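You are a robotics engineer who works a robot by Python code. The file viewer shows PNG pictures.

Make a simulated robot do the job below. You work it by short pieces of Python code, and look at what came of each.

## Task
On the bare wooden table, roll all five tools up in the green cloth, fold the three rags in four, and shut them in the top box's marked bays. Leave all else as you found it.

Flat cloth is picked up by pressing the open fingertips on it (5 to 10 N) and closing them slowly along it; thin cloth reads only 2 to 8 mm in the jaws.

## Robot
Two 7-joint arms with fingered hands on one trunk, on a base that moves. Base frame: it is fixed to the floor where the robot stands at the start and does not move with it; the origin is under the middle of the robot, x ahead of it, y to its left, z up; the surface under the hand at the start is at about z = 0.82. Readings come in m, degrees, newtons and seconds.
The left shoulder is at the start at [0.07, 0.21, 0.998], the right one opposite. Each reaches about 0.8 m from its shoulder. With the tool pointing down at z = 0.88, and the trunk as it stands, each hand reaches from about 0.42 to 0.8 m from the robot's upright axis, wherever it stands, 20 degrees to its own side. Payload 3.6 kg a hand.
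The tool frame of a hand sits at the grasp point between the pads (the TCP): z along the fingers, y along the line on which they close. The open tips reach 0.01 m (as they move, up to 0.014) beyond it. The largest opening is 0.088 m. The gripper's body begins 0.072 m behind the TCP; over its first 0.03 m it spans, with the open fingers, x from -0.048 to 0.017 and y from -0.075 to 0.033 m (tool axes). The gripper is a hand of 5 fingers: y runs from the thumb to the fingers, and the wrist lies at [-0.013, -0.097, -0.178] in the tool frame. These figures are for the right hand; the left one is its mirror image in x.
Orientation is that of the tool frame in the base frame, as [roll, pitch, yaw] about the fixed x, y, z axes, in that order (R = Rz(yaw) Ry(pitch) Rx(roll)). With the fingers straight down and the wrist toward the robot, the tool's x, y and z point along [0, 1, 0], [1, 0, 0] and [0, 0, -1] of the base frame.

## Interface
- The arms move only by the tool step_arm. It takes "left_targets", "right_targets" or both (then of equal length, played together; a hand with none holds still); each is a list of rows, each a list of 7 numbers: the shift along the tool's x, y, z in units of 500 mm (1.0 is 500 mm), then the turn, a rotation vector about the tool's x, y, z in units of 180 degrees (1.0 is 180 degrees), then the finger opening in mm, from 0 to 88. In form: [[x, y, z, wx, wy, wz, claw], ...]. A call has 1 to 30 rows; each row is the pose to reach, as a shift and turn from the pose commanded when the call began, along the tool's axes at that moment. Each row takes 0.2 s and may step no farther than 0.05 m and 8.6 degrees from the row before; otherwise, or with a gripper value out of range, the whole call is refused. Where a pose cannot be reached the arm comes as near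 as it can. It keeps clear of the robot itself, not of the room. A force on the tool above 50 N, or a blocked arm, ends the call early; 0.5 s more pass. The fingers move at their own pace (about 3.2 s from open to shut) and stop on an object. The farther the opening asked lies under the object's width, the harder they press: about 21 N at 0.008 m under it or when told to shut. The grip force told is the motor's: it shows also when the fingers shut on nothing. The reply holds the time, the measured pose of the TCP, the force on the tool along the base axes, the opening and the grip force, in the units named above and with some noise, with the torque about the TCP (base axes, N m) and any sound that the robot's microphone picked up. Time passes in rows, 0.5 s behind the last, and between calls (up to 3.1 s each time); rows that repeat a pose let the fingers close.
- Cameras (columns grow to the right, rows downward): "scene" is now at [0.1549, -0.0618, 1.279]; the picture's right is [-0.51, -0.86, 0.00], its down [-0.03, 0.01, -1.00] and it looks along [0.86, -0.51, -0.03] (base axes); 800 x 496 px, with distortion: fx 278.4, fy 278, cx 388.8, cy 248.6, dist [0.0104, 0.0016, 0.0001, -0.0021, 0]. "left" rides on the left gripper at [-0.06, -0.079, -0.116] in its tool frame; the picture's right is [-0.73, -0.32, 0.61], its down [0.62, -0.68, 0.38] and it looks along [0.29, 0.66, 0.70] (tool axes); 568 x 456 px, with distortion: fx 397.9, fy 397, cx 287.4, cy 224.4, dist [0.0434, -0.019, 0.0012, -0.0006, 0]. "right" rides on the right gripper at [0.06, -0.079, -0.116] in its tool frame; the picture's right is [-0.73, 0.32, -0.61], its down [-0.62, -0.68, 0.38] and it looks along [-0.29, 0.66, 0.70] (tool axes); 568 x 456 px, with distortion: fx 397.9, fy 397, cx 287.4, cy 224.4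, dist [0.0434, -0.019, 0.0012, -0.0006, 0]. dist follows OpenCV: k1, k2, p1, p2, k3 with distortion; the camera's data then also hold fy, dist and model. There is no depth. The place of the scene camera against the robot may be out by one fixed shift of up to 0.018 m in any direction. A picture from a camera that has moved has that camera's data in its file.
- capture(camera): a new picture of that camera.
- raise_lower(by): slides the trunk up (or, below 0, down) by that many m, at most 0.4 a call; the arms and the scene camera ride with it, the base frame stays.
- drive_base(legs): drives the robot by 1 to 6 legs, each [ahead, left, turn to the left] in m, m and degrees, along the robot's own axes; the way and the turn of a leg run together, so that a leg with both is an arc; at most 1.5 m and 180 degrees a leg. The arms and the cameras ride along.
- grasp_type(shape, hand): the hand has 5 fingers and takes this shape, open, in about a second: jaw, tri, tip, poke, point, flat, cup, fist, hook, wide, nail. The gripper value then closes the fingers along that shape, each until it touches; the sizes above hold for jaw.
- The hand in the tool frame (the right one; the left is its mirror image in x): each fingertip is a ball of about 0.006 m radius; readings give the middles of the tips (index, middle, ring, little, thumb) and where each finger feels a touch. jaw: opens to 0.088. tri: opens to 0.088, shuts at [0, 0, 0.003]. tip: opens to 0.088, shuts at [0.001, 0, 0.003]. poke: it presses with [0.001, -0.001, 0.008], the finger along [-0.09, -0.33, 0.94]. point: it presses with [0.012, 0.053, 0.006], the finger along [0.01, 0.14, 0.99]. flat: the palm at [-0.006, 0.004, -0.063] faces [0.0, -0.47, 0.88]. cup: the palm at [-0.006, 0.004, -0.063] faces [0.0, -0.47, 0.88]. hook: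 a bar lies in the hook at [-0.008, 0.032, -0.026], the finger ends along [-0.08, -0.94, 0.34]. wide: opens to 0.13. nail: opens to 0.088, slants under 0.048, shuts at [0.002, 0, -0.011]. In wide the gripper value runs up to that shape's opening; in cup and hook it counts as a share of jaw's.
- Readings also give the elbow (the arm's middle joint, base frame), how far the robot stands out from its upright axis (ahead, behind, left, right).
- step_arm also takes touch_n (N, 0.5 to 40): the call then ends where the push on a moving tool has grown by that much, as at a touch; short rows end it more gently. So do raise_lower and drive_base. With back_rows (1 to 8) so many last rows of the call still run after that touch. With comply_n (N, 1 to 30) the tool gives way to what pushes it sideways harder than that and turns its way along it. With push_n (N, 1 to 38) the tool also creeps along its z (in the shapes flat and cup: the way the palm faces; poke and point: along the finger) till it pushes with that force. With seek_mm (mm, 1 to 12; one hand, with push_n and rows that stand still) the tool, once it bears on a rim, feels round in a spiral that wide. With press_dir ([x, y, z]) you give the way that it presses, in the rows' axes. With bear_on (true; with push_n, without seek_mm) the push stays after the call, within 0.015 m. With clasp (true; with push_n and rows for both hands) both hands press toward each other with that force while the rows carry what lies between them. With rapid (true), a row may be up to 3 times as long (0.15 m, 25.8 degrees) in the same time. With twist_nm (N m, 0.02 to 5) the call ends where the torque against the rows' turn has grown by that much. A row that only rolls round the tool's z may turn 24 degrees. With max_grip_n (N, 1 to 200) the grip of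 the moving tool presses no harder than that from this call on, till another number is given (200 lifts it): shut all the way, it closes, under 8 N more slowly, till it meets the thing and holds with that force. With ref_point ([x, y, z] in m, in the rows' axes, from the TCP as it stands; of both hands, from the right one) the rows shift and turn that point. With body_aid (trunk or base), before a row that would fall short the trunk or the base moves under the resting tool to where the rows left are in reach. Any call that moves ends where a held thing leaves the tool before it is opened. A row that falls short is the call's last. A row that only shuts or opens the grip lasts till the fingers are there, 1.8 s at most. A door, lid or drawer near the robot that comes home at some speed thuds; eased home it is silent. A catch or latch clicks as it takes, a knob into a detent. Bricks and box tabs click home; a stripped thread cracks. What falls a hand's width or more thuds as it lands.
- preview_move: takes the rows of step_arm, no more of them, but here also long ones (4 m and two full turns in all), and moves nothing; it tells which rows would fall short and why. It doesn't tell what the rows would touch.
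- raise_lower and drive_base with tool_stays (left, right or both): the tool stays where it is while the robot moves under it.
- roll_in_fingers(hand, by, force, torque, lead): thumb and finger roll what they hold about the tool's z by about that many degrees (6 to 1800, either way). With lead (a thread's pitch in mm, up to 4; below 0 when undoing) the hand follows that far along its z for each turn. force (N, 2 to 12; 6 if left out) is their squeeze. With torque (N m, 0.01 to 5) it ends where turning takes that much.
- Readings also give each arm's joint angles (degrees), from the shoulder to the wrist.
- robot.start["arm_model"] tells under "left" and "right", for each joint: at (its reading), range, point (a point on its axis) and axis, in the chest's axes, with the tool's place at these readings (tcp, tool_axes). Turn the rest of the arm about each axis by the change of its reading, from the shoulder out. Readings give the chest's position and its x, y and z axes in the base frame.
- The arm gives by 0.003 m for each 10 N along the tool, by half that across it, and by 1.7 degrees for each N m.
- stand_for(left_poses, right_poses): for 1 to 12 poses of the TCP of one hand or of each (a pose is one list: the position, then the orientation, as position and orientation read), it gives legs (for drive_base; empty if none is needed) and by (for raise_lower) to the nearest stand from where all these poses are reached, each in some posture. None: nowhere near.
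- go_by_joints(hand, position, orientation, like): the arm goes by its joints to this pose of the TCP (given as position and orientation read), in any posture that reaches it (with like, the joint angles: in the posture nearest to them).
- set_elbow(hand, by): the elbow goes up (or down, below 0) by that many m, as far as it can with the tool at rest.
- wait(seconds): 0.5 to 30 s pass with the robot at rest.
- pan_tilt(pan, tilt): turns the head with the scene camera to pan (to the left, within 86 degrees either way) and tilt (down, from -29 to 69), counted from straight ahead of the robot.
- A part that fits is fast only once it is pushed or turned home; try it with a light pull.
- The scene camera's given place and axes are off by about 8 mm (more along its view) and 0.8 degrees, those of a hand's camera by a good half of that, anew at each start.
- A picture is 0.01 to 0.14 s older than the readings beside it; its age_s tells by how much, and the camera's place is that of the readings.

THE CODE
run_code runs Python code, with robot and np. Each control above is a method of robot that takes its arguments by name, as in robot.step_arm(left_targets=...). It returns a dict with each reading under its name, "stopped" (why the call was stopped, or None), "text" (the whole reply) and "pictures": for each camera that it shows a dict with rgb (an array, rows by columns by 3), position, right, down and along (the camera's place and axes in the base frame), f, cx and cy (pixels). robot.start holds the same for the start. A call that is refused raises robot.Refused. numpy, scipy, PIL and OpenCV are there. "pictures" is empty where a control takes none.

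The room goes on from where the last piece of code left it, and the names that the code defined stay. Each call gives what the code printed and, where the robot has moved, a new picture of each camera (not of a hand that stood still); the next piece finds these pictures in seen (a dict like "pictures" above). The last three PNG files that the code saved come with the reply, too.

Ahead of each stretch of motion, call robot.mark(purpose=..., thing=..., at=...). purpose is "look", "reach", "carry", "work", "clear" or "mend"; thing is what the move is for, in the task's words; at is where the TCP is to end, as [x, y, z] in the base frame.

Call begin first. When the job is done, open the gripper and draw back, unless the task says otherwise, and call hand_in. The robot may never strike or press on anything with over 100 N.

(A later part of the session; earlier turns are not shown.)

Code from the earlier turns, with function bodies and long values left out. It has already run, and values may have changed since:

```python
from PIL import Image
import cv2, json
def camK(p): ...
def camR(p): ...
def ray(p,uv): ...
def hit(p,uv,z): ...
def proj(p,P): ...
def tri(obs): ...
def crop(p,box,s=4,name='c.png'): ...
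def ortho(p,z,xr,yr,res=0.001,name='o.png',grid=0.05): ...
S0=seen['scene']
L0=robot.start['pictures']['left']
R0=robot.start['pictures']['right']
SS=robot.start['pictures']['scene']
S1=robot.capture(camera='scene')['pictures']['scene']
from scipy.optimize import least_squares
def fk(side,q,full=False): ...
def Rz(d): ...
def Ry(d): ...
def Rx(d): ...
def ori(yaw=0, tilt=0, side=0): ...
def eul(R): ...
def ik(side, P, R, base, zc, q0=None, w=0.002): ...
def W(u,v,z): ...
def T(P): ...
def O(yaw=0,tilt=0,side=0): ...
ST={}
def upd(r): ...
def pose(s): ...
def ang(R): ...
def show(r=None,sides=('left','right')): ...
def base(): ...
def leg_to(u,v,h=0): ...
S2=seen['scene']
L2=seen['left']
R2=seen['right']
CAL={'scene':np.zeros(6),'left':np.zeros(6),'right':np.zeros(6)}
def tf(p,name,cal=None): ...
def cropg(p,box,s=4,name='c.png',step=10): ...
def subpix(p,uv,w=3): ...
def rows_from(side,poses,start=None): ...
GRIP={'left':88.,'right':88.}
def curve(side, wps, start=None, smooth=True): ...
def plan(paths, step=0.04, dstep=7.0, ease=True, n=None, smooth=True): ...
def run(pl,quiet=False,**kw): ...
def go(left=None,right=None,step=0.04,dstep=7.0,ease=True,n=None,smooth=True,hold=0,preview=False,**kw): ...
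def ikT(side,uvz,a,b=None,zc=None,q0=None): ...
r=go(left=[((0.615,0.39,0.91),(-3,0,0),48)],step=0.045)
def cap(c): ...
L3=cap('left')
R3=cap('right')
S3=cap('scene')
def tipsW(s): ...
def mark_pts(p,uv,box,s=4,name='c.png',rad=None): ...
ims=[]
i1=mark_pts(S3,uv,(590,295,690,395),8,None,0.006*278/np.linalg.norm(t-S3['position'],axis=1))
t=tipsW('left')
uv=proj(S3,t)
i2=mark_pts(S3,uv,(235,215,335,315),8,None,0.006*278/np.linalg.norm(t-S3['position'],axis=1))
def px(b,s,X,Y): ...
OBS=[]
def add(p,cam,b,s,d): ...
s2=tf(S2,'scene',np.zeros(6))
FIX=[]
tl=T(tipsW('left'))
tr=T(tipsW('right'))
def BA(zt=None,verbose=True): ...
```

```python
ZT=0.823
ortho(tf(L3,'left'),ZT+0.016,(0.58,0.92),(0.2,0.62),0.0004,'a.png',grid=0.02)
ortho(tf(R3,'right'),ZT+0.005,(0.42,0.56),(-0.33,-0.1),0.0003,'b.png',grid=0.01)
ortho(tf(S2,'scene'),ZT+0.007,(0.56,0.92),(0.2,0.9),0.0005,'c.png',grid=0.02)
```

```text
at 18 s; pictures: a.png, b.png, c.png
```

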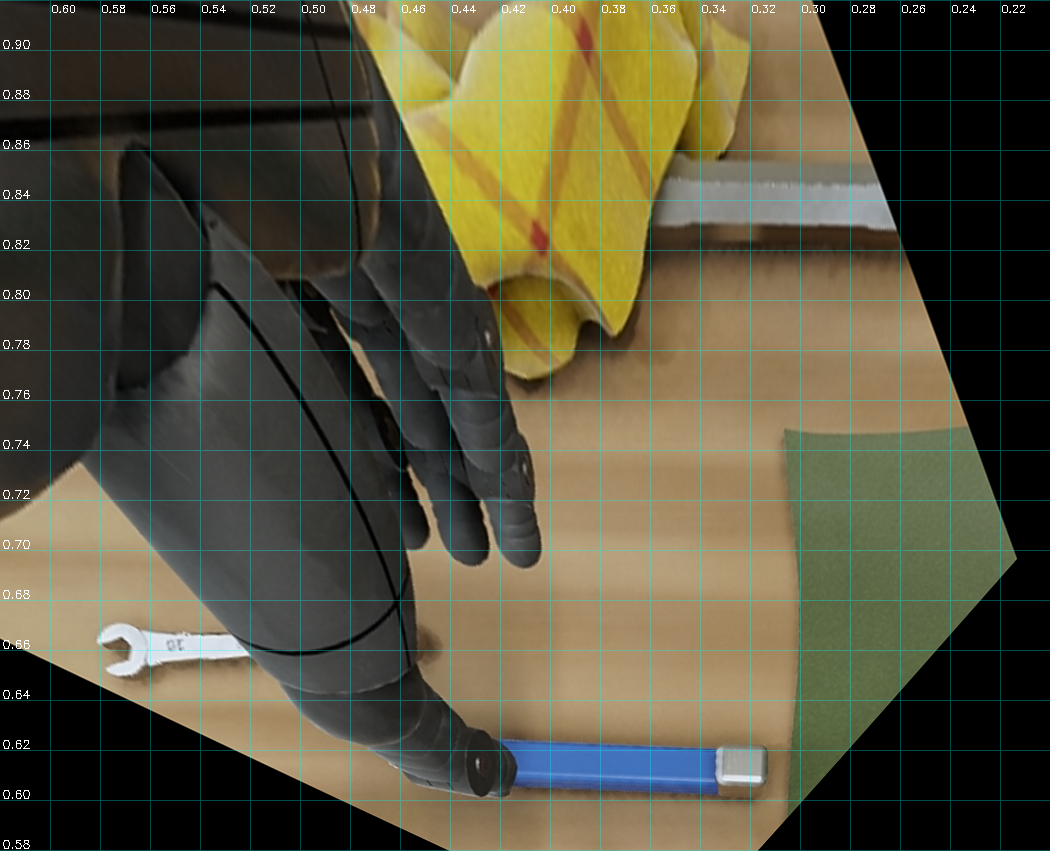

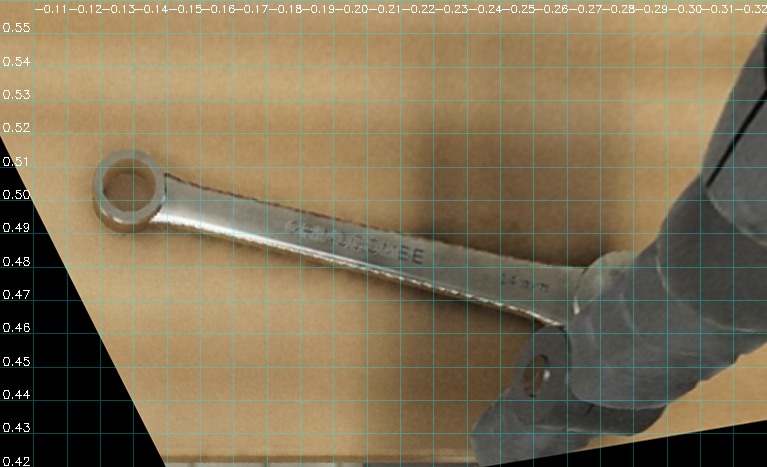

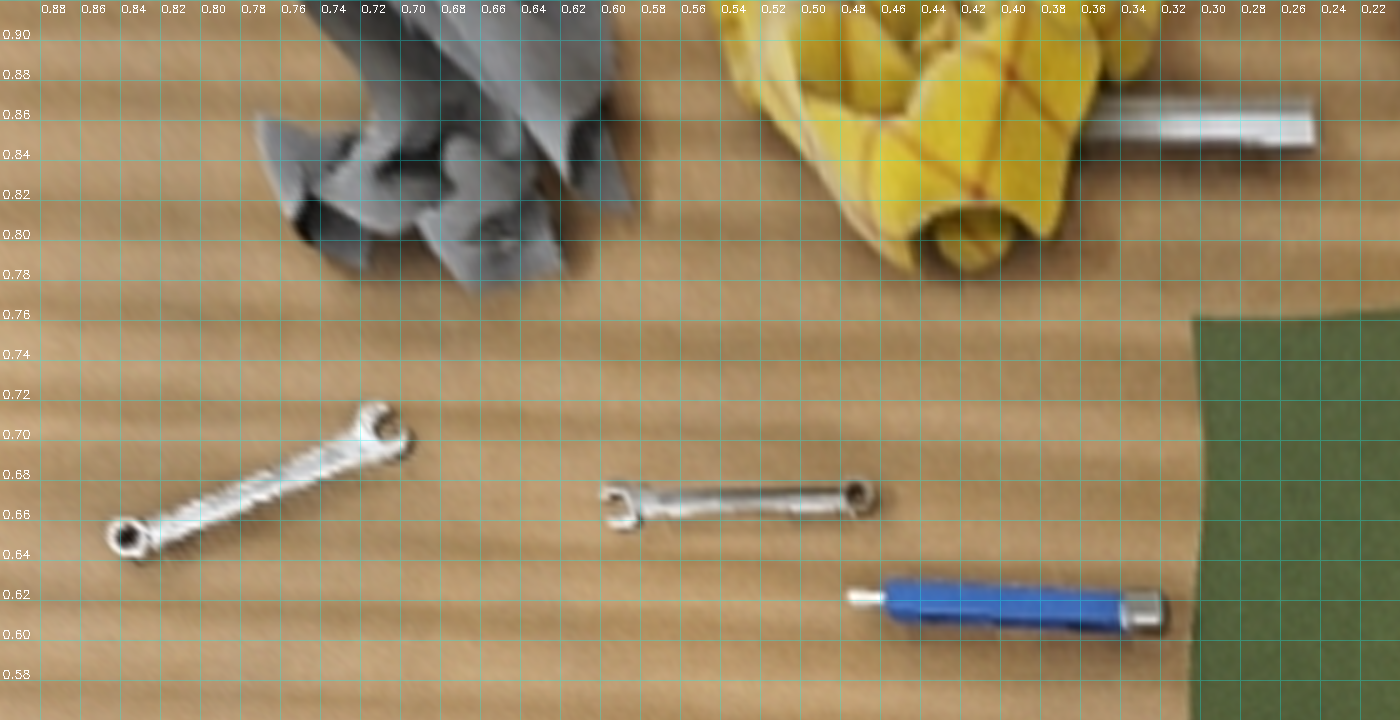

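```python
def grip(side,g,rows=1,**kw):
    hands=[side] if isinstance(side,str) else side
    a={s+'_targets':[[0,0,0,0,0,0,float(g)]]*rows for s in hands}
    r=upd(robot.step_arm(**a,**kw))
    for s in hands: GRIP[s]=g
    show(r,hands); return r
r=go(left=[((0.616,0.385,0.835),(-2,0,0),44)],step=0.025)
robot.mark(purpose="carry", thing="tool (blue)", at=W(0.68,0.175,0.838).tolist())
r=grip('left',0)
print(r['text'])
```

```text
left uvz [0.616 0.386 0.836] ang [-2.2  0.1  0.1] w 0.044 g 0.1 F [-0.3, 0.0, 0.4] q [81, 53, -124, 119, 17, -56, 99]
{"left joints allow a turn about the tool's z of": [50.0, -90.0]}
left uvz [0.616 0.385 0.837] ang [-2.1  0.2  0.2] w 0.006 g 21.0 F [0.2, -0.1, 2.2] q [81, 53, -124, 119, 17, -56, 99]
{'left_mean force': [-0.07, -0.04, 0.88], 'left_touch': [[-0.0078, 0.0047, 0.0035], [0.0087, 0.0039, 0.0026], [0.0236, 0.0031, 0.0033], None, [-0.0018, -0.0111, 0.0034]], 'right_mean force': [0.53, 0.24, -0.26], "left joints allow a turn about the tool's z of": [50.0, -90.0]}
t: 22.6
left_position: [0.5804, 0.4377, 0.8365]
left_orientation: [179.8, -0.2, 92.9]
left_ft_force: [0.2, -0.1, 2.2]
left_mean force: [-0.07, -0.04, 0.88]
left_wrist_torque: [0.08, 0.01, 0.03]
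left_width: 0.006
left_grasp_force: 21.0
left_shape: jaw
left_fingertips: [[-0.0074, 0.0078, 0.0042], [0.0093, 0.008, 0.0029], [0.0222, 0.0058, -0.0001], [0.0372, 0.0039, -0.0101], [-0.0018, -0.0142, 0.0025]]
left_touch: [[-0.0078, 0.0047, 0.0035], [0.0087, 0.0039, 0.0026], [0.0236, 0.0031, 0.0033], -, [-0.0018, -0.0111, 0.0034]]
left_joint angles: [81.2, 52.6, -124.0, 118.8, 17.4, -55.9, 99.1]
left_elbow: [0.379, 0.664, 1.18]
right_position: [0.4869, -0.173, 0.9201]
right_orientation: [-179.9, 0.0, 80.9]
right_ft_force: [0.5, 0.1, -0.3]
right_mean force: [0.53, 0.24, -0.26]
right_wrist_torque: [-0.01, 0.04, -0.01]
right_width: 0.0877
right_grasp_force: 0.0
right_shape: jaw
right_fingertips: [[0.0046, 0.0488, 0.0017], [-0.0082, 0.0496, 0.003], [-0.0236, 0.0498, 0.0002], [-0.0356, 0.0477, -0.0163], [-0.0006, -0.05, 0.0008]]
right_joint angles: [-44.9, 36.8, 38.3, 139.5, 38.7, -69.6, 22.7]
right_elbow: [0.103, -0.211, 1.045]
left joints allow a turn about the tool's z of: [50.0, -90.0]
trunk travel left (down, up): [-0.764, 0.176]
robot x, y, heading: [0.1442, 0.2026, 5.1]
stands out: [0.5, 0.27, 0.51, 0.48]
chest position: [0.1488, 0.2025, 1.2274]
chest axes: [[0.9963, 0.0864, -0.0011], [-0.0864, 0.9963, 0.0003], [0.0011, -0.0002, 1.0]]
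head pan, tilt: [0.0, 52.0]
at 23 s; pictures: scene, left
```

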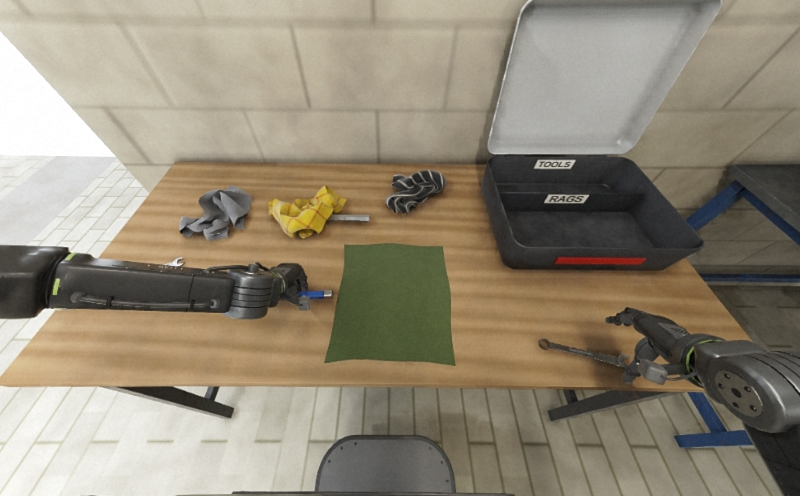

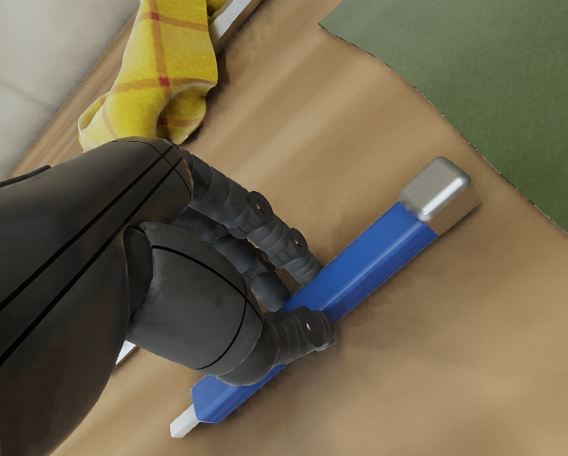

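```python
r=go(left=[((0.62,0.375,0.865),),((0.66,0.24,0.88),(-1,0,0)),((0.675,0.168,0.852),(0,0,0))],step=0.035)
r=go(left=[((0.675,0.168,0.832),)],step=0.008,ease=False,touch_n=4)
print(ST['left_fingertips'])
```

```text
left uvz [0.674 0.168 0.853] ang [-0.4 -0.1  0. ] w 0.0061 g 21.3 F [-0.2, 0.7, -0.3] q [79, 13, -113, 94, 36, -69, 102]
{'left_touch': [[-0.0028, 0.0072, 0.0044], [0.008, 0.0046, 0.0042], [0.0238, 0.0032, 0.0051], None, [-0.0005, -0.0101, 0.0025]], "left joints allow a turn about the tool's z of": [60.0, -80.0]}
STOPPED: stopped in row 3 (left hand): the force on the tool changed by as much as was asked; the commanded pose now lies on the row's line, as far along as the tool got
left uvz [0.675 0.167 0.839] ang [-0.4 -0.   0.2] w 0.0061 g 20.8 F [0.2, -0.3, 2.0] q [77, 13, -113, 92, 34, -68, 102]
{'left_touch': [[-0.0049, 0.0058, 0.004], [0.0086, 0.004, 0.0046], [0.0237, 0.003, 0.0036], None, [0.0004, -0.0098, 0.0026]], "left joints allow a turn about the tool's z of": [60.0, -80.0], 'stopped in row 3 (left hand)': "the force on the tool changed by as much as was asked; the commanded pose now lies on the row's line, as far along as the tool got"}
[[-0.0043, 0.0091, 0.0041], [0.0095, 0.009, 0.0031], [0.023, 0.0042, -0.0015], [0.0372, 0.0039, -0.0101], [0.0, -0.014, 0.0025]]
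at 27 s; pictures: scene, left
```

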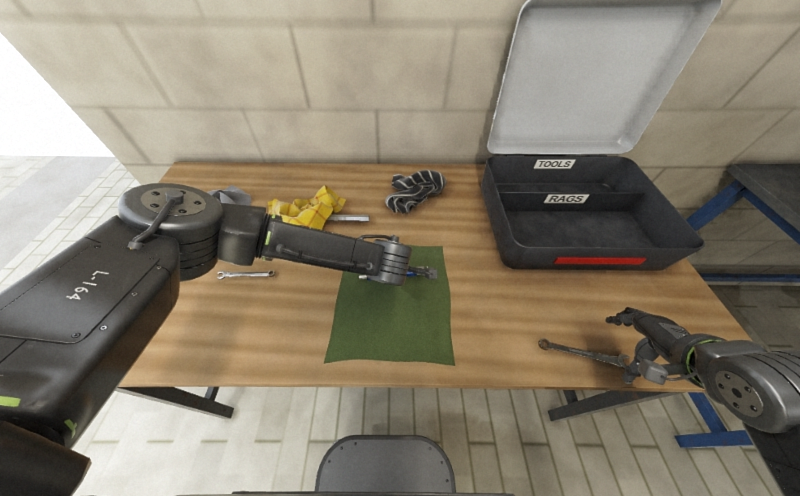

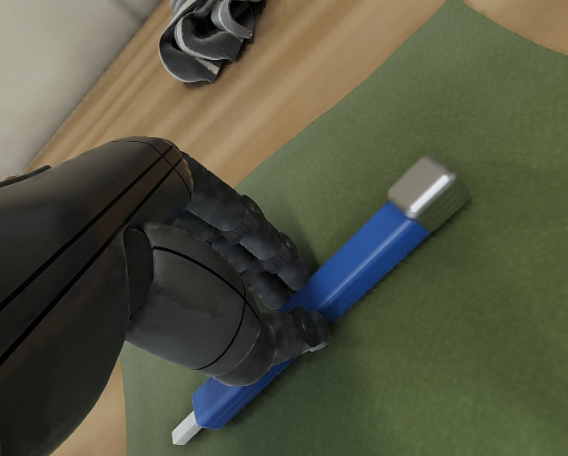

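```python
robot.mark(purpose="clear", thing="tool (blue)", at=W(0.675,0.168,0.88).tolist())
r=grip('left',36)
robot.mark(purpose="reach", thing="tool (silver bar)", at=W(0.85,0.31,0.835).tolist())
r=go(left=[((0.68,0.172,0.875),None,40),((0.76,0.25,0.905),(0,12,0),46),((0.835,0.305,0.895),(0,20,0),46)],step=0.04)
L4=cap('left')
ortho(tf(L4,'left'),ZT+0.009,(0.78,0.94),(0.2,0.45),0.0003,'a.png',grid=0.01)
```

```text
left uvz [0.675 0.167 0.838] ang [-0.4 -0.  -0.1] w 0.0355 g 0.0 F [-0.3, 0.1, 0.1] q [77, 13, -113, 92, 34, -68, 102]
{'left_mean force': [0.16, -0.07, 0.8], 'right_mean force': [0.45, 0.19, -0.14], "left joints allow a turn about the tool's z of": [60.0, -80.0]}
left uvz [0.834 0.306 0.894] ang [ 0.1 20.  -0.1] w 0.0445 g 0.1 F [-0.7, 0.3, 0.7] q [81, 27, -114, 80, 16, -48, 101]
{"left joints allow a turn about the tool's z of": [110.0, -100.0]}
at 30 s; pictures: scene, left, a.png
```

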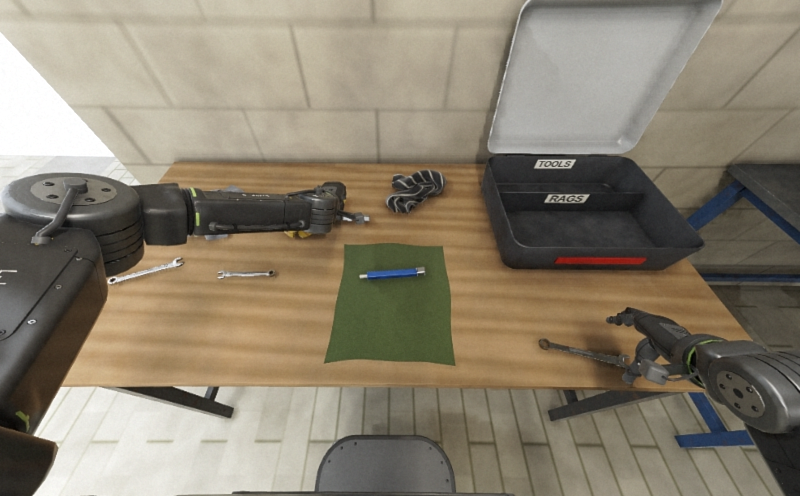

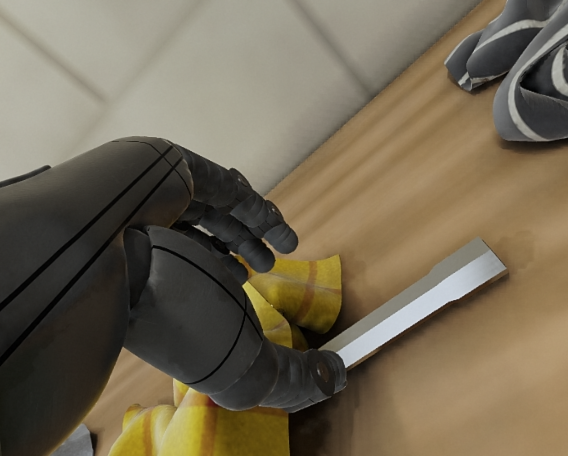

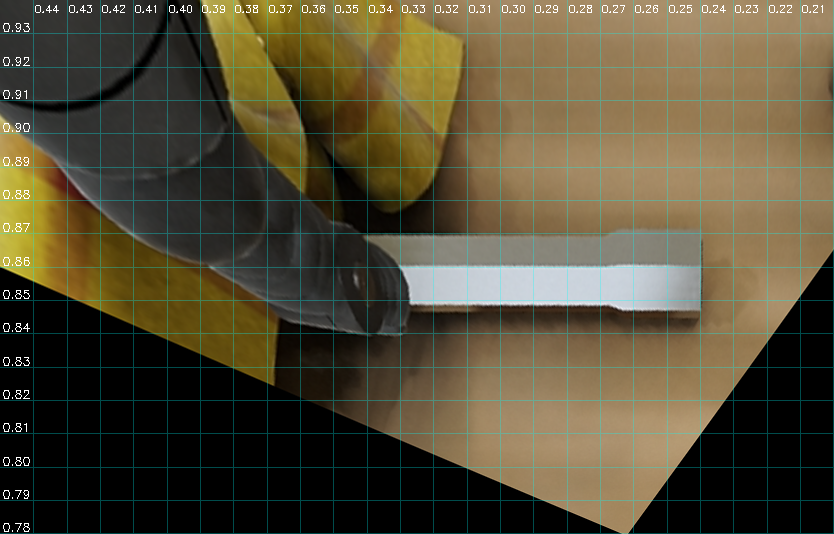

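```python
def show(r=None,sides=('left','right')):
    if r is not None and r.get('stopped'): print('STOPPED:',r['stopped'][:160])
    for s in sides:
        P,R=pose(s)
        print(s,'uvz',np.round(T(P),4).tolist(),'ang',np.round(ang(R),1),'w',ST[s+'_width'],'g',ST[s+'_grasp_force'],'F',ST[s+'_ft_force'],'q',np.round(ST[s+'_joint angles']).astype(int).tolist())
        if r is not None and s+'_touch' in r: print('   touch',r[s+'_touch'])
    ex={k:v for k,v in (r or {}).items() if k not in robot.start and k!='pictures' and 'touch' not in k and 'joints allow' not in k and 'stopped in' not in k and ('mean' not in k or k.split('_')[0] in sides)}
    if ex: print('  ',ex)
r=go(left=[((0.853,0.298,0.862),(0,12,0),40),((0.857,0.298,0.8365),(0,10,0),38)],step=0.025)
r=grip('left',0)
```

```text
left uvz [0.8572, 0.2981, 0.8364] ang [0.  9.9 0. ] w 0.0381 g 0.0 F [-0.1, 0.8, 0.1] q [77, 16, -115, 57, 36, -36, 85]
left uvz [0.8572, 0.298, 0.8376] ang [ 0.  10.   0.1] w 0.0116 g 5.4 F [-0.1, 0.5, 3.2] q [77, 16, -115, 57, 36, -36, 85]
   touch [[-0.0046, 0.0055, 0.005], [0.01, 0.0065, 0.005], [0.023, 0.0049, 0.0019], None, [0.0001, -0.0114, 0.0056]]
   {'left_mean force': [0.11, 0.58, 1.03]}
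at 33 s; pictures: scene, left
```

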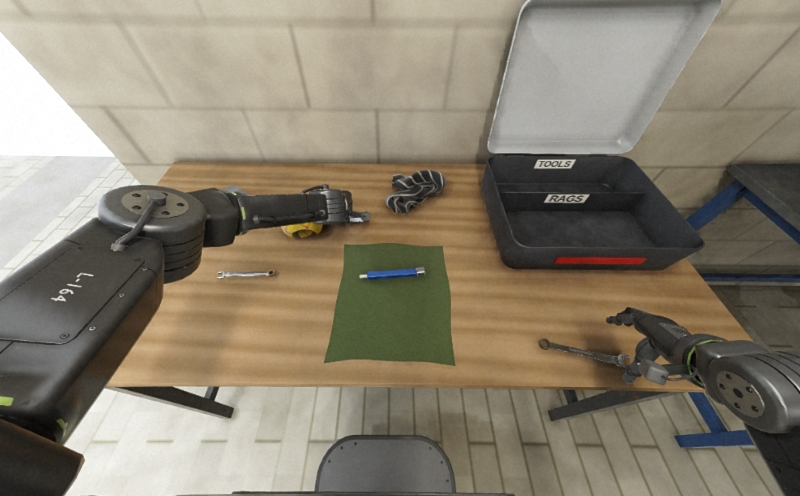

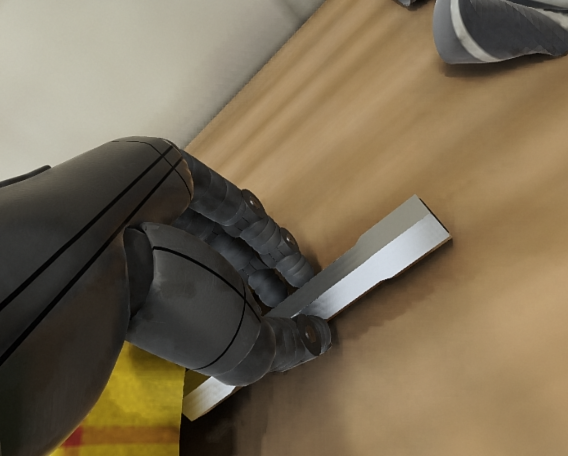

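```python
robot.mark(purpose="carry", thing="tool (silver tube)", at=W(0.652,0.15,0.84).tolist())
r=go(left=[((0.856,0.29,0.841),),((0.848,0.215,0.843),),((0.80,0.175,0.875),(0,14,0)),((0.70,0.155,0.885),(0,22,0))],step=0.025)
L5=cap('left');S5=cap('scene')
ortho(tf(L5,'left'),ZT+0.011,(0.62,0.8),(0.04,0.32),0.0003,'a.png',grid=0.01)
P,R=pose('left'); print(T(P))
ortho(tf(L5,'left'),T(P)[2]-0.003,(0.62,0.8),(0.04,0.32),0.0003,'b.png',grid=0.01)
ortho(tf(S3 if False else seen['scene'],'scene'),ZT+0.011,(0.62,0.8),(0.04,0.32),0.0003,'c.png',grid=0.01)
```

```text
STOPPED: stopped in row 8 (left hand): the held thing left the tool; the commanded pose is now the measured one
left uvz [0.8013, 0.1752, 0.8736] ang [ 0.2 13.9 -0.1] w 0.0 g 13.2 F [-0.1, 0.1, 0.9] q [80, 8, -114, 72, 28, -56, 100]
[0.801 0.175 0.874]
at 35 s; pictures: scene, left, a.png, b.png, c.png
```

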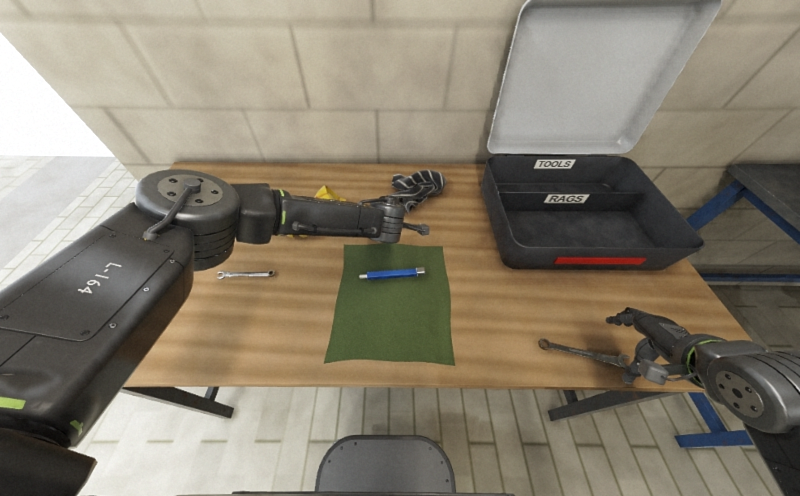

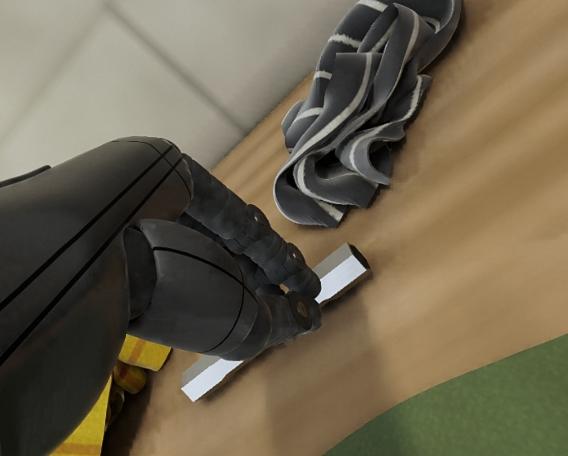

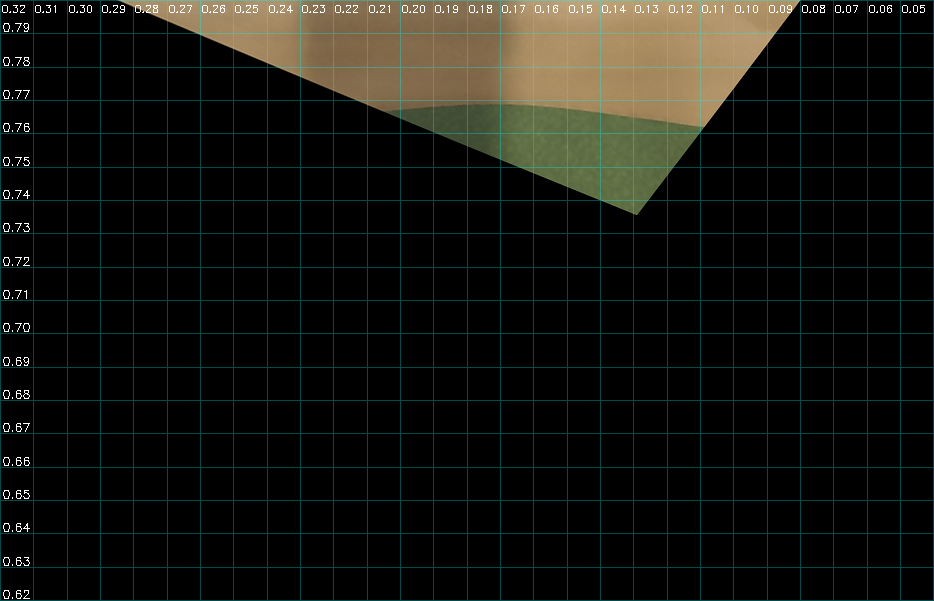

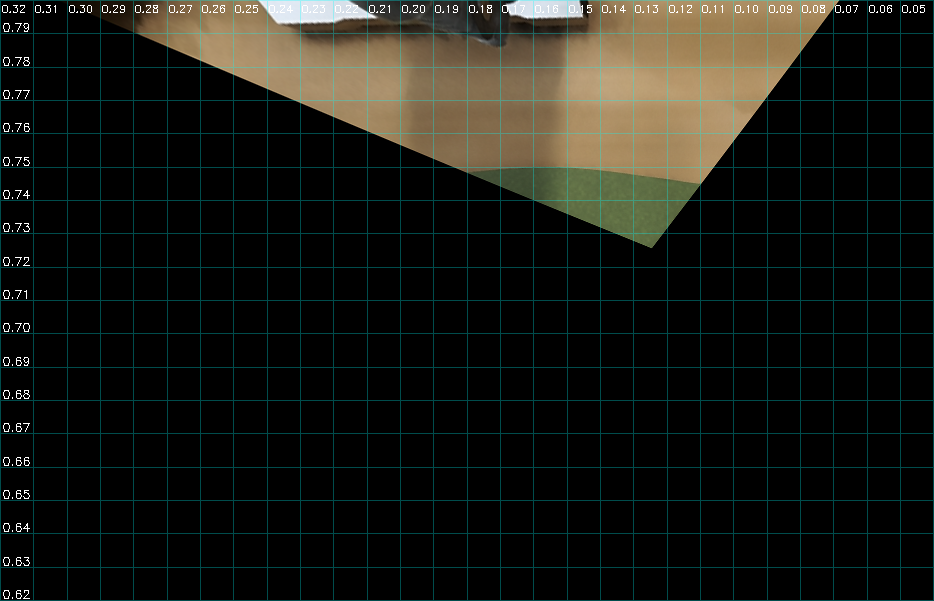

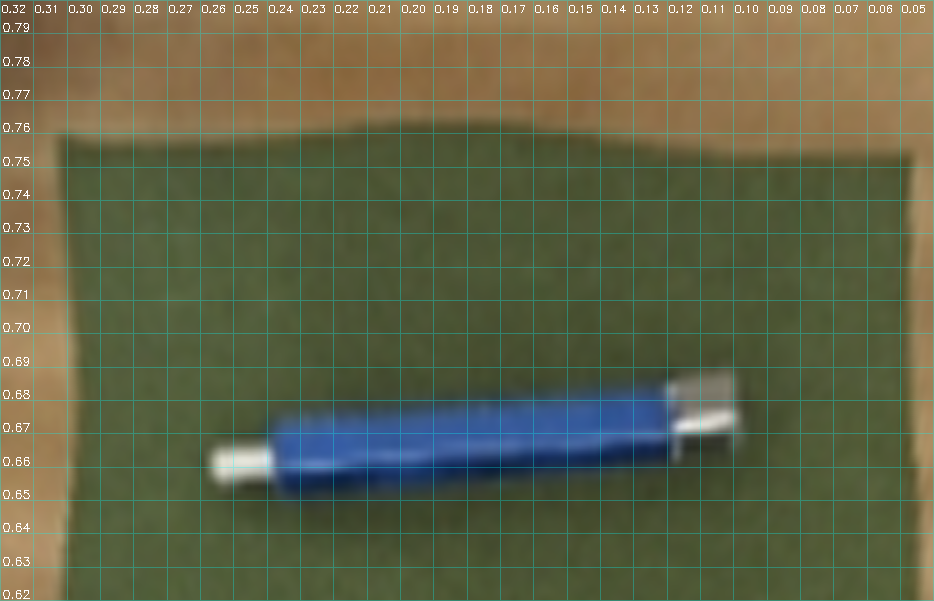

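```python
ortho(tf(L5,'left'),ZT+0.009,(0.77,0.92),(0.10,0.36),0.0003,'a.png',grid=0.01)
ortho(tf(S5,'scene'),ZT+0.009,(0.77,0.92),(0.0,0.36),0.0004,'b.png',grid=0.01)
crop(L5,(160,220,400,420),5,'c.png')
```

```text
at 35 s; pictures: a.png, b.png, c.png
```

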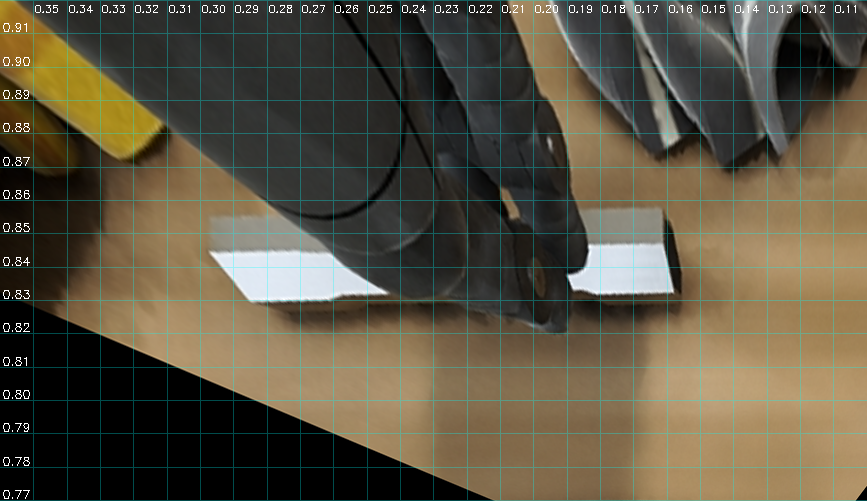

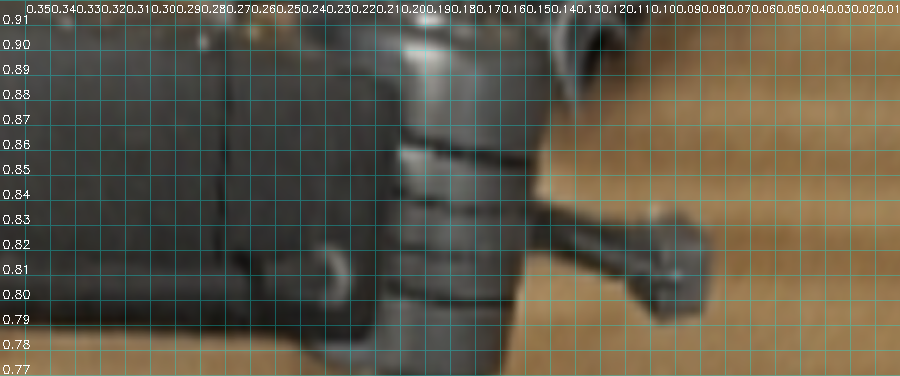

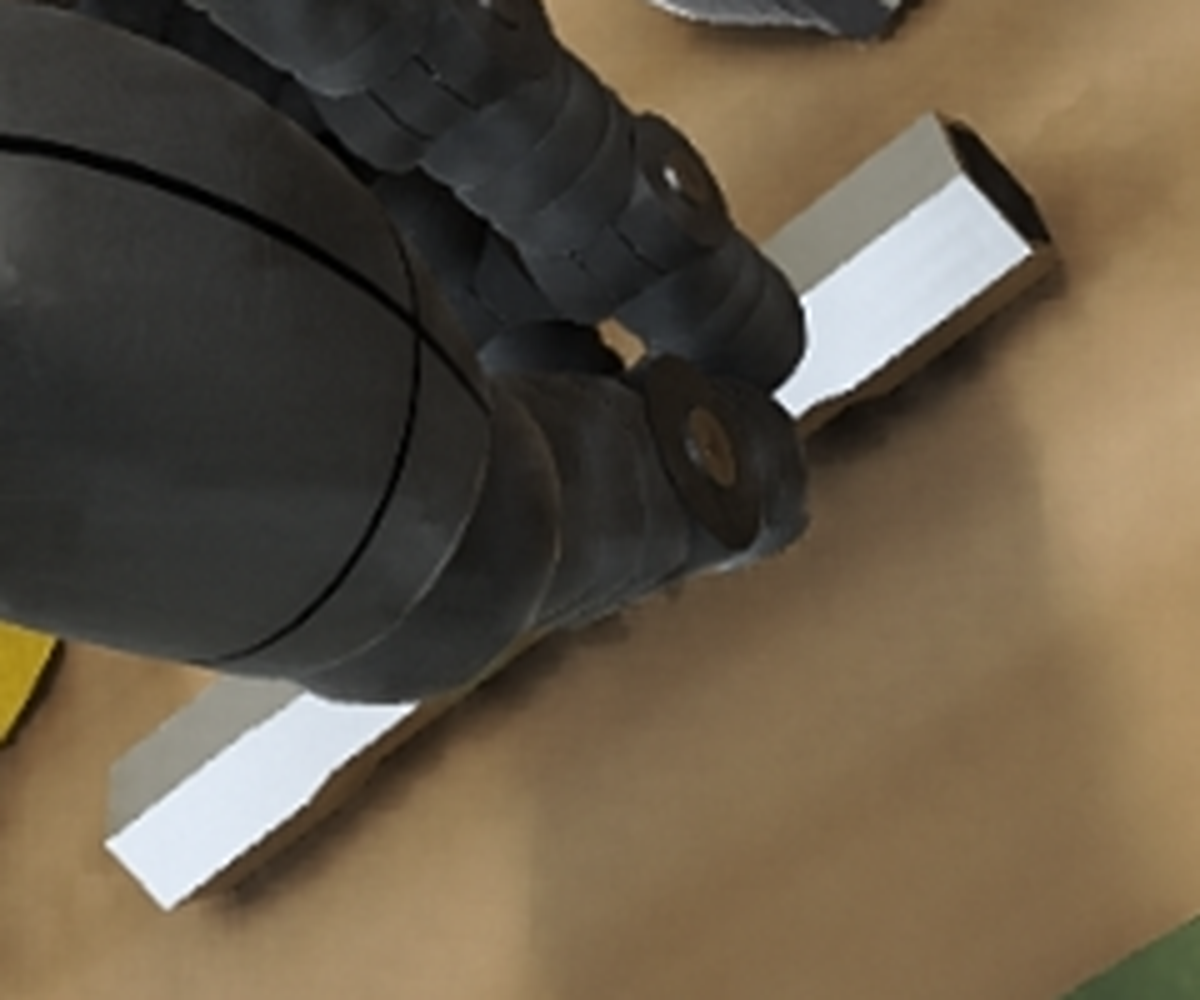

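```python
robot.mark(purpose="mend", thing="tool (silver tube)", at=W(0.842,0.218,0.832).tolist())
r=go(left=[((0.825,0.205,0.875),(0,8,0),36),((0.842,0.218,0.868),(0,4,0),40)],step=0.015,hold=3)
r=go(left=[((0.842,0.218,0.845),)],step=0.02)
r=go(left=[((0.842,0.218,0.822),)],step=0.006,ease=False,touch_n=3.5)
print(T(tipsW('left')))
```

```text
left uvz [0.8414, 0.2185, 0.8686] ang [0.1 4.  0.1] w 0.0364 g 0.1 F [-0.1, 0.2, 0.0] q [80, 8, -112, 56, 50, -45, 76]
   {'left_mean force': [0.07, 0.08, 0.45]}
left uvz [0.8418, 0.2186, 0.8444] ang [0.1 4.  0.1] w 0.0364 g 0.1 F [-0.2, 0.1, 0.2] q [77, 6, -114, 51, 50, -42, 77]
STOPPED: stopped in row 4 (left hand): the force on the tool changed by as much as was asked; the commanded pose now lies on the row's line, as far along as the tool got
left uvz [0.8424, 0.2174, 0.8315] ang [0.1 3.9 0.1] w 0.0384 g 0.2 F [0.0, 0.1, 0.4] q [75, 4, -113, 48, 49, -41, 76]
   touch [None, None, None, None, [-0.0028, -0.0297, 0.0091]]
[[0.868 0.212 0.829]
 [0.869 0.227 0.829]
 [0.869 0.241 0.833]
 [0.87  0.252 0.843]
 [0.815 0.217 0.827]]
at 40 s; pictures: scene, left
```

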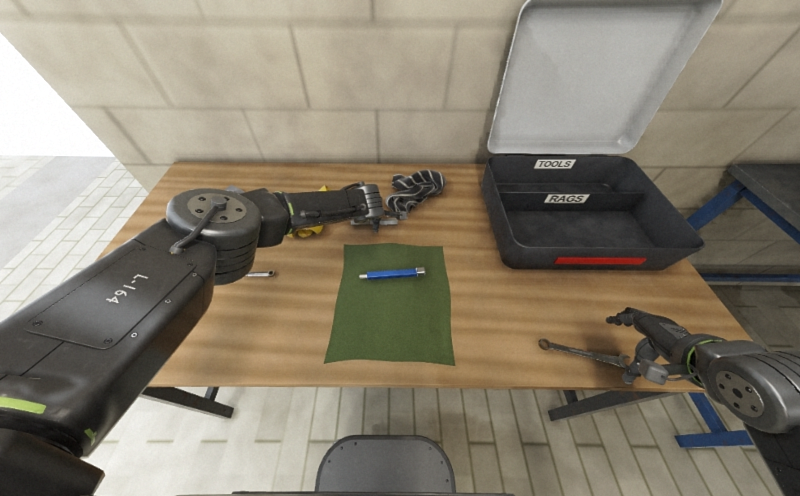

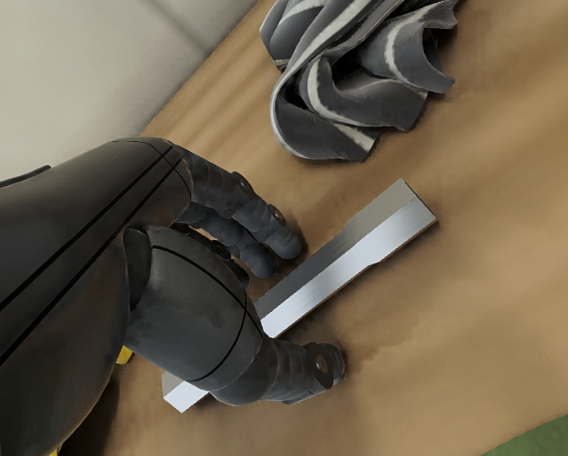

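```python
ZT=0.8205
X=BA(zt=ZT,verbose=False)
r=grip('left',0,rows=3); print(ST['left_fingertips'])
```

```text
left uvz [0.8424, 0.2175, 0.8314] ang [0.1 4.  0.1] w 0.0109 g 21.0 F [0.1, 0.4, 0.1] q [75, 4, -113, 48, 49, -41, 76]
   touch [[-0.0034, 0.0089, 0.0035], [0.0085, 0.0068, 0.0033], [0.0232, 0.0038, -0.0001], None, [-0.0008, -0.0099, 0.0023]]
   {'left_mean force': [-0.01, 0.3, 0.18]}
[[-0.0025, 0.0125, 0.0044], [0.0084, 0.0109, 0.003], [0.0233, 0.0095, 0.0009], [0.0361, 0.0067, -0.0101], [-0.0026, -0.015, 0.0017]]
at 42 s; pictures: scene, left
```

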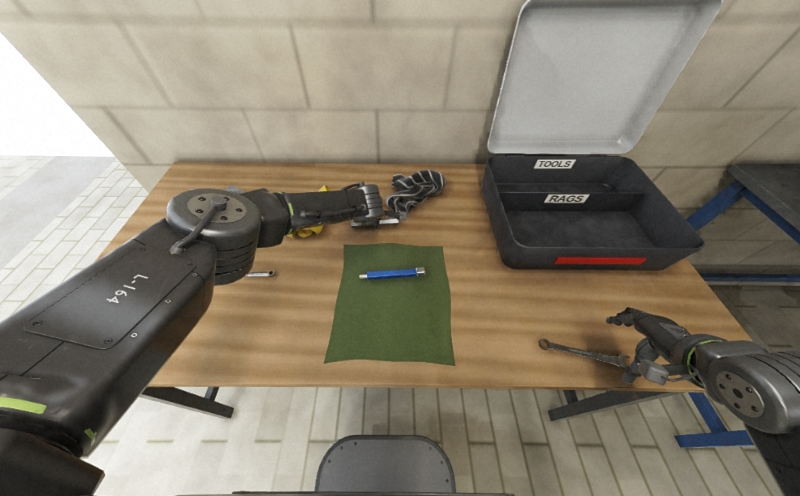

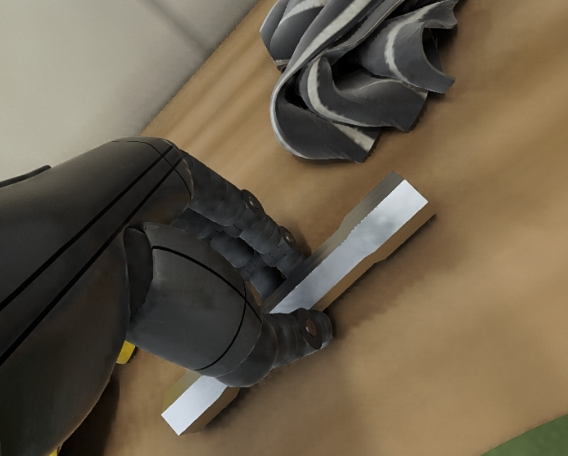

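```python
robot.mark(purpose="carry", thing="tool (silver tube)", at=W(0.645,0.175,0.838).tolist())
r=go(left=[((0.838,0.218,0.85),),((0.78,0.215,0.885),(-3,10,0)),((0.68,0.205,0.885),(-6,18,0)),((0.635,0.2,0.865),(-7,20,0))],step=0.03)
L5=cap('left');P,R=pose('left')
ortho(tf(L5,'left'),ZT+0.011,(0.58,0.76),(0.06,0.32),0.0003,'a.png',grid=0.01)
ortho(tf(L5,'left'),T(P)[2]-0.002,(0.58,0.76),(0.06,0.32),0.0003,'b.png',grid=0.01)
print(T(tipsW('left')))
```

```text
left uvz [0.6347, 0.2009, 0.8649] ang [-7.1 19.8  0.1] w 0.0099 g 21.6 F [0.1, 0.6, 0.5] q [75, 22, -120, 114, 3, -81, 114]
   touch [[-0.0058, 0.0079, 0.0038], [0.0092, 0.0072, 0.0026], [0.0242, 0.0067, 0.0014], None, [0.0032, -0.0121, 0.0025]]
[[0.646 0.192 0.864]
 [0.647 0.21  0.866]
 [0.647 0.224 0.869]
 [0.641 0.237 0.877]
 [0.622 0.206 0.858]]
at 44 s; pictures: scene, left, a.png, b.png
```

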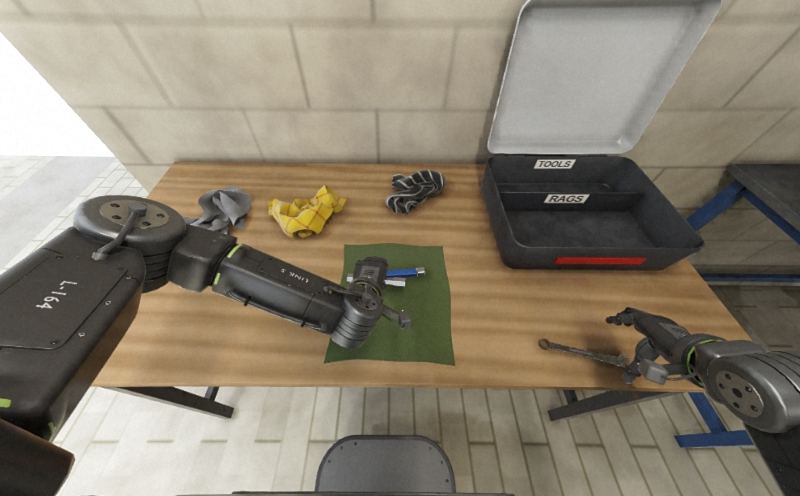

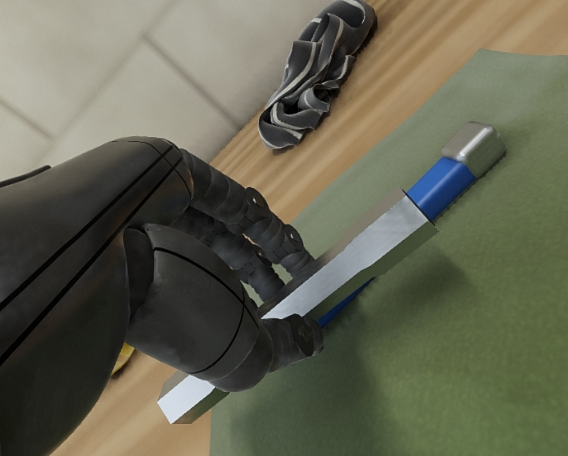

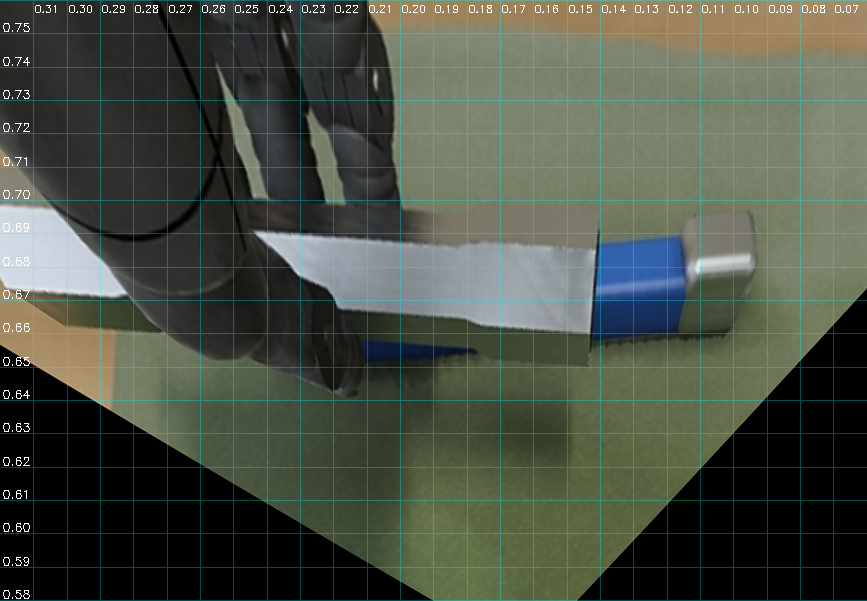

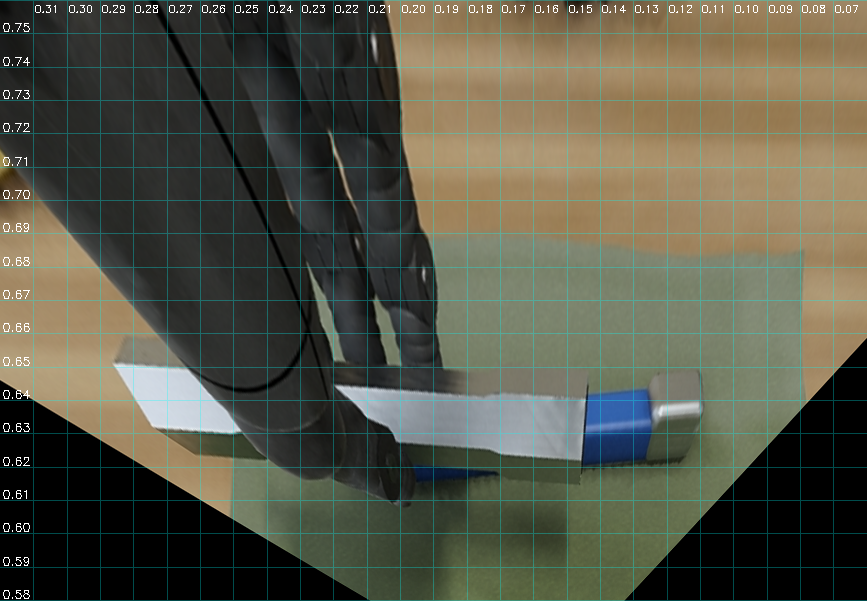

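```python
r=go(left=[((0.635,0.203,0.842),(-4,20,0)),((0.647,0.20,0.8395),),((0.647,0.173,0.838),)],step=0.012)
robot.mark(purpose="clear", thing="tool (silver tube)", at=W(0.64,0.18,0.89).tolist())
r=go(left=[((0.643,0.173,0.839),None,28)],n=3,hold=2)
r=go(left=[((0.638,0.178,0.875),None,30)],step=0.02)
```

```text
left uvz [0.647, 0.1729, 0.8386] ang [-4.  20.3 -0.1] w 0.0094 g 21.2 F [-0.4, 0.8, 0.0] q [76, 11, -126, 104, 7, -81, 122]
   touch [[-0.0044, 0.0078, 0.0039], [0.0089, 0.0064, 0.0033], [0.0228, 0.0042, 0.0], None, [0.0009, -0.0107, 0.002]]
left uvz [0.6435, 0.1728, 0.839] ang [-4.  20.2 -0.1] w 0.0299 g 0.1 F [-0.1, 0.4, 0.9] q [78, 10, -128, 104, 8, -81, 125]
   {'left_mean force': [-0.05, 0.56, 0.9]}
left uvz [0.6377, 0.1783, 0.8745] ang [-4.  20.2 -0.1] w 0.0315 g 0.1 F [0.1, 0.2, 0.8] q [91, 5, -136, 111, 17, -81, 135]
at 49 s; pictures: scene, left
```

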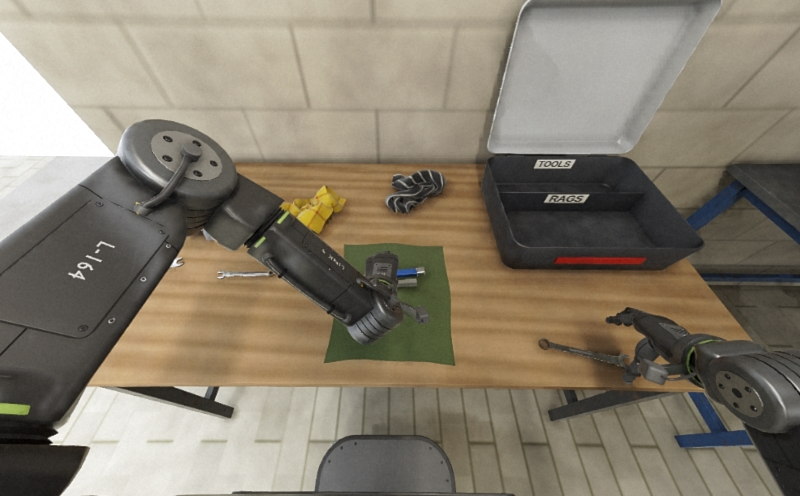

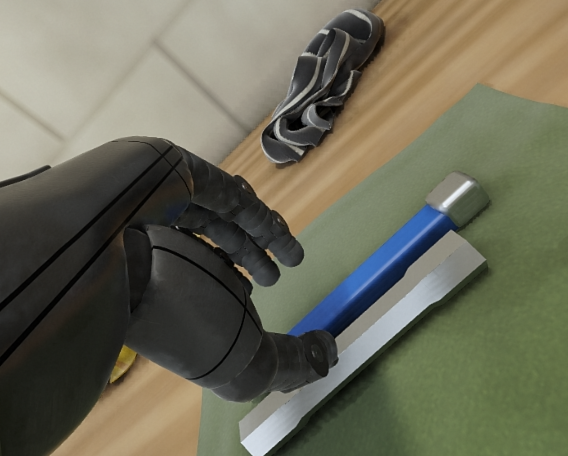

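```python
robot.mark(purpose="reach", thing="tools (the two big spanners)", at=W(0.68,0.769,0.825).tolist())
r=go(left=[((0.64,0.25,0.905),(0,12,0),40),((0.66,0.55,0.92),(14,0,0),50),((0.668,0.765,0.89),(23,0,0),50)],step=0.045)
r=upd(robot.grasp_type(shape='nail',hand='left')); print(ST['left_width'],ST['left_fingertips'])
r=upd(robot.grasp_type(shape='nail',hand='right')); print(ST['right_width'],ST['right_fingertips'])
L6=cap('left');R6=cap('right');S6=cap('scene')
ortho(tf(L6,'left'),ZT+0.005,(0.62,0.75),(0.67,0.88),0.0003,'a.png',grid=0.01)
ortho(tf(R6,'right'),ZT+0.005,(0.42,0.56),(-0.33,-0.1),0.0003,'b.png',grid=0.01)
ortho(tf(S6,'scene'),ZT+0.014,(0.58,0.8),(0.02,0.33),0.0004,'c.png',grid=0.01)
```

```text
left uvz [0.6684, 0.7644, 0.8886] ang [23.  -0.2 -0.2] w 0.0483 g 0.1 F [0.0, 0.2, 0.0] q [89, 78, -120, 77, 72, -27, 39]
0.083 [[-0.0003, 0.0488, 0.0025], [0.0077, -0.0037, -0.036], [0.0213, -0.0065, -0.0457], [0.0311, -0.0078, -0.0474], [-0.0006, -0.0496, 0.0013]]
0.086 [[-0.0001, 0.0479, 0.0026], [-0.0077, -0.003, -0.0361], [-0.0208, -0.0059, -0.0419], [-0.0292, -0.007, -0.0479], [-0.0006, -0.05, 0.0008]]
at 55 s; pictures: scene, left, a.png, b.png, c.png
```

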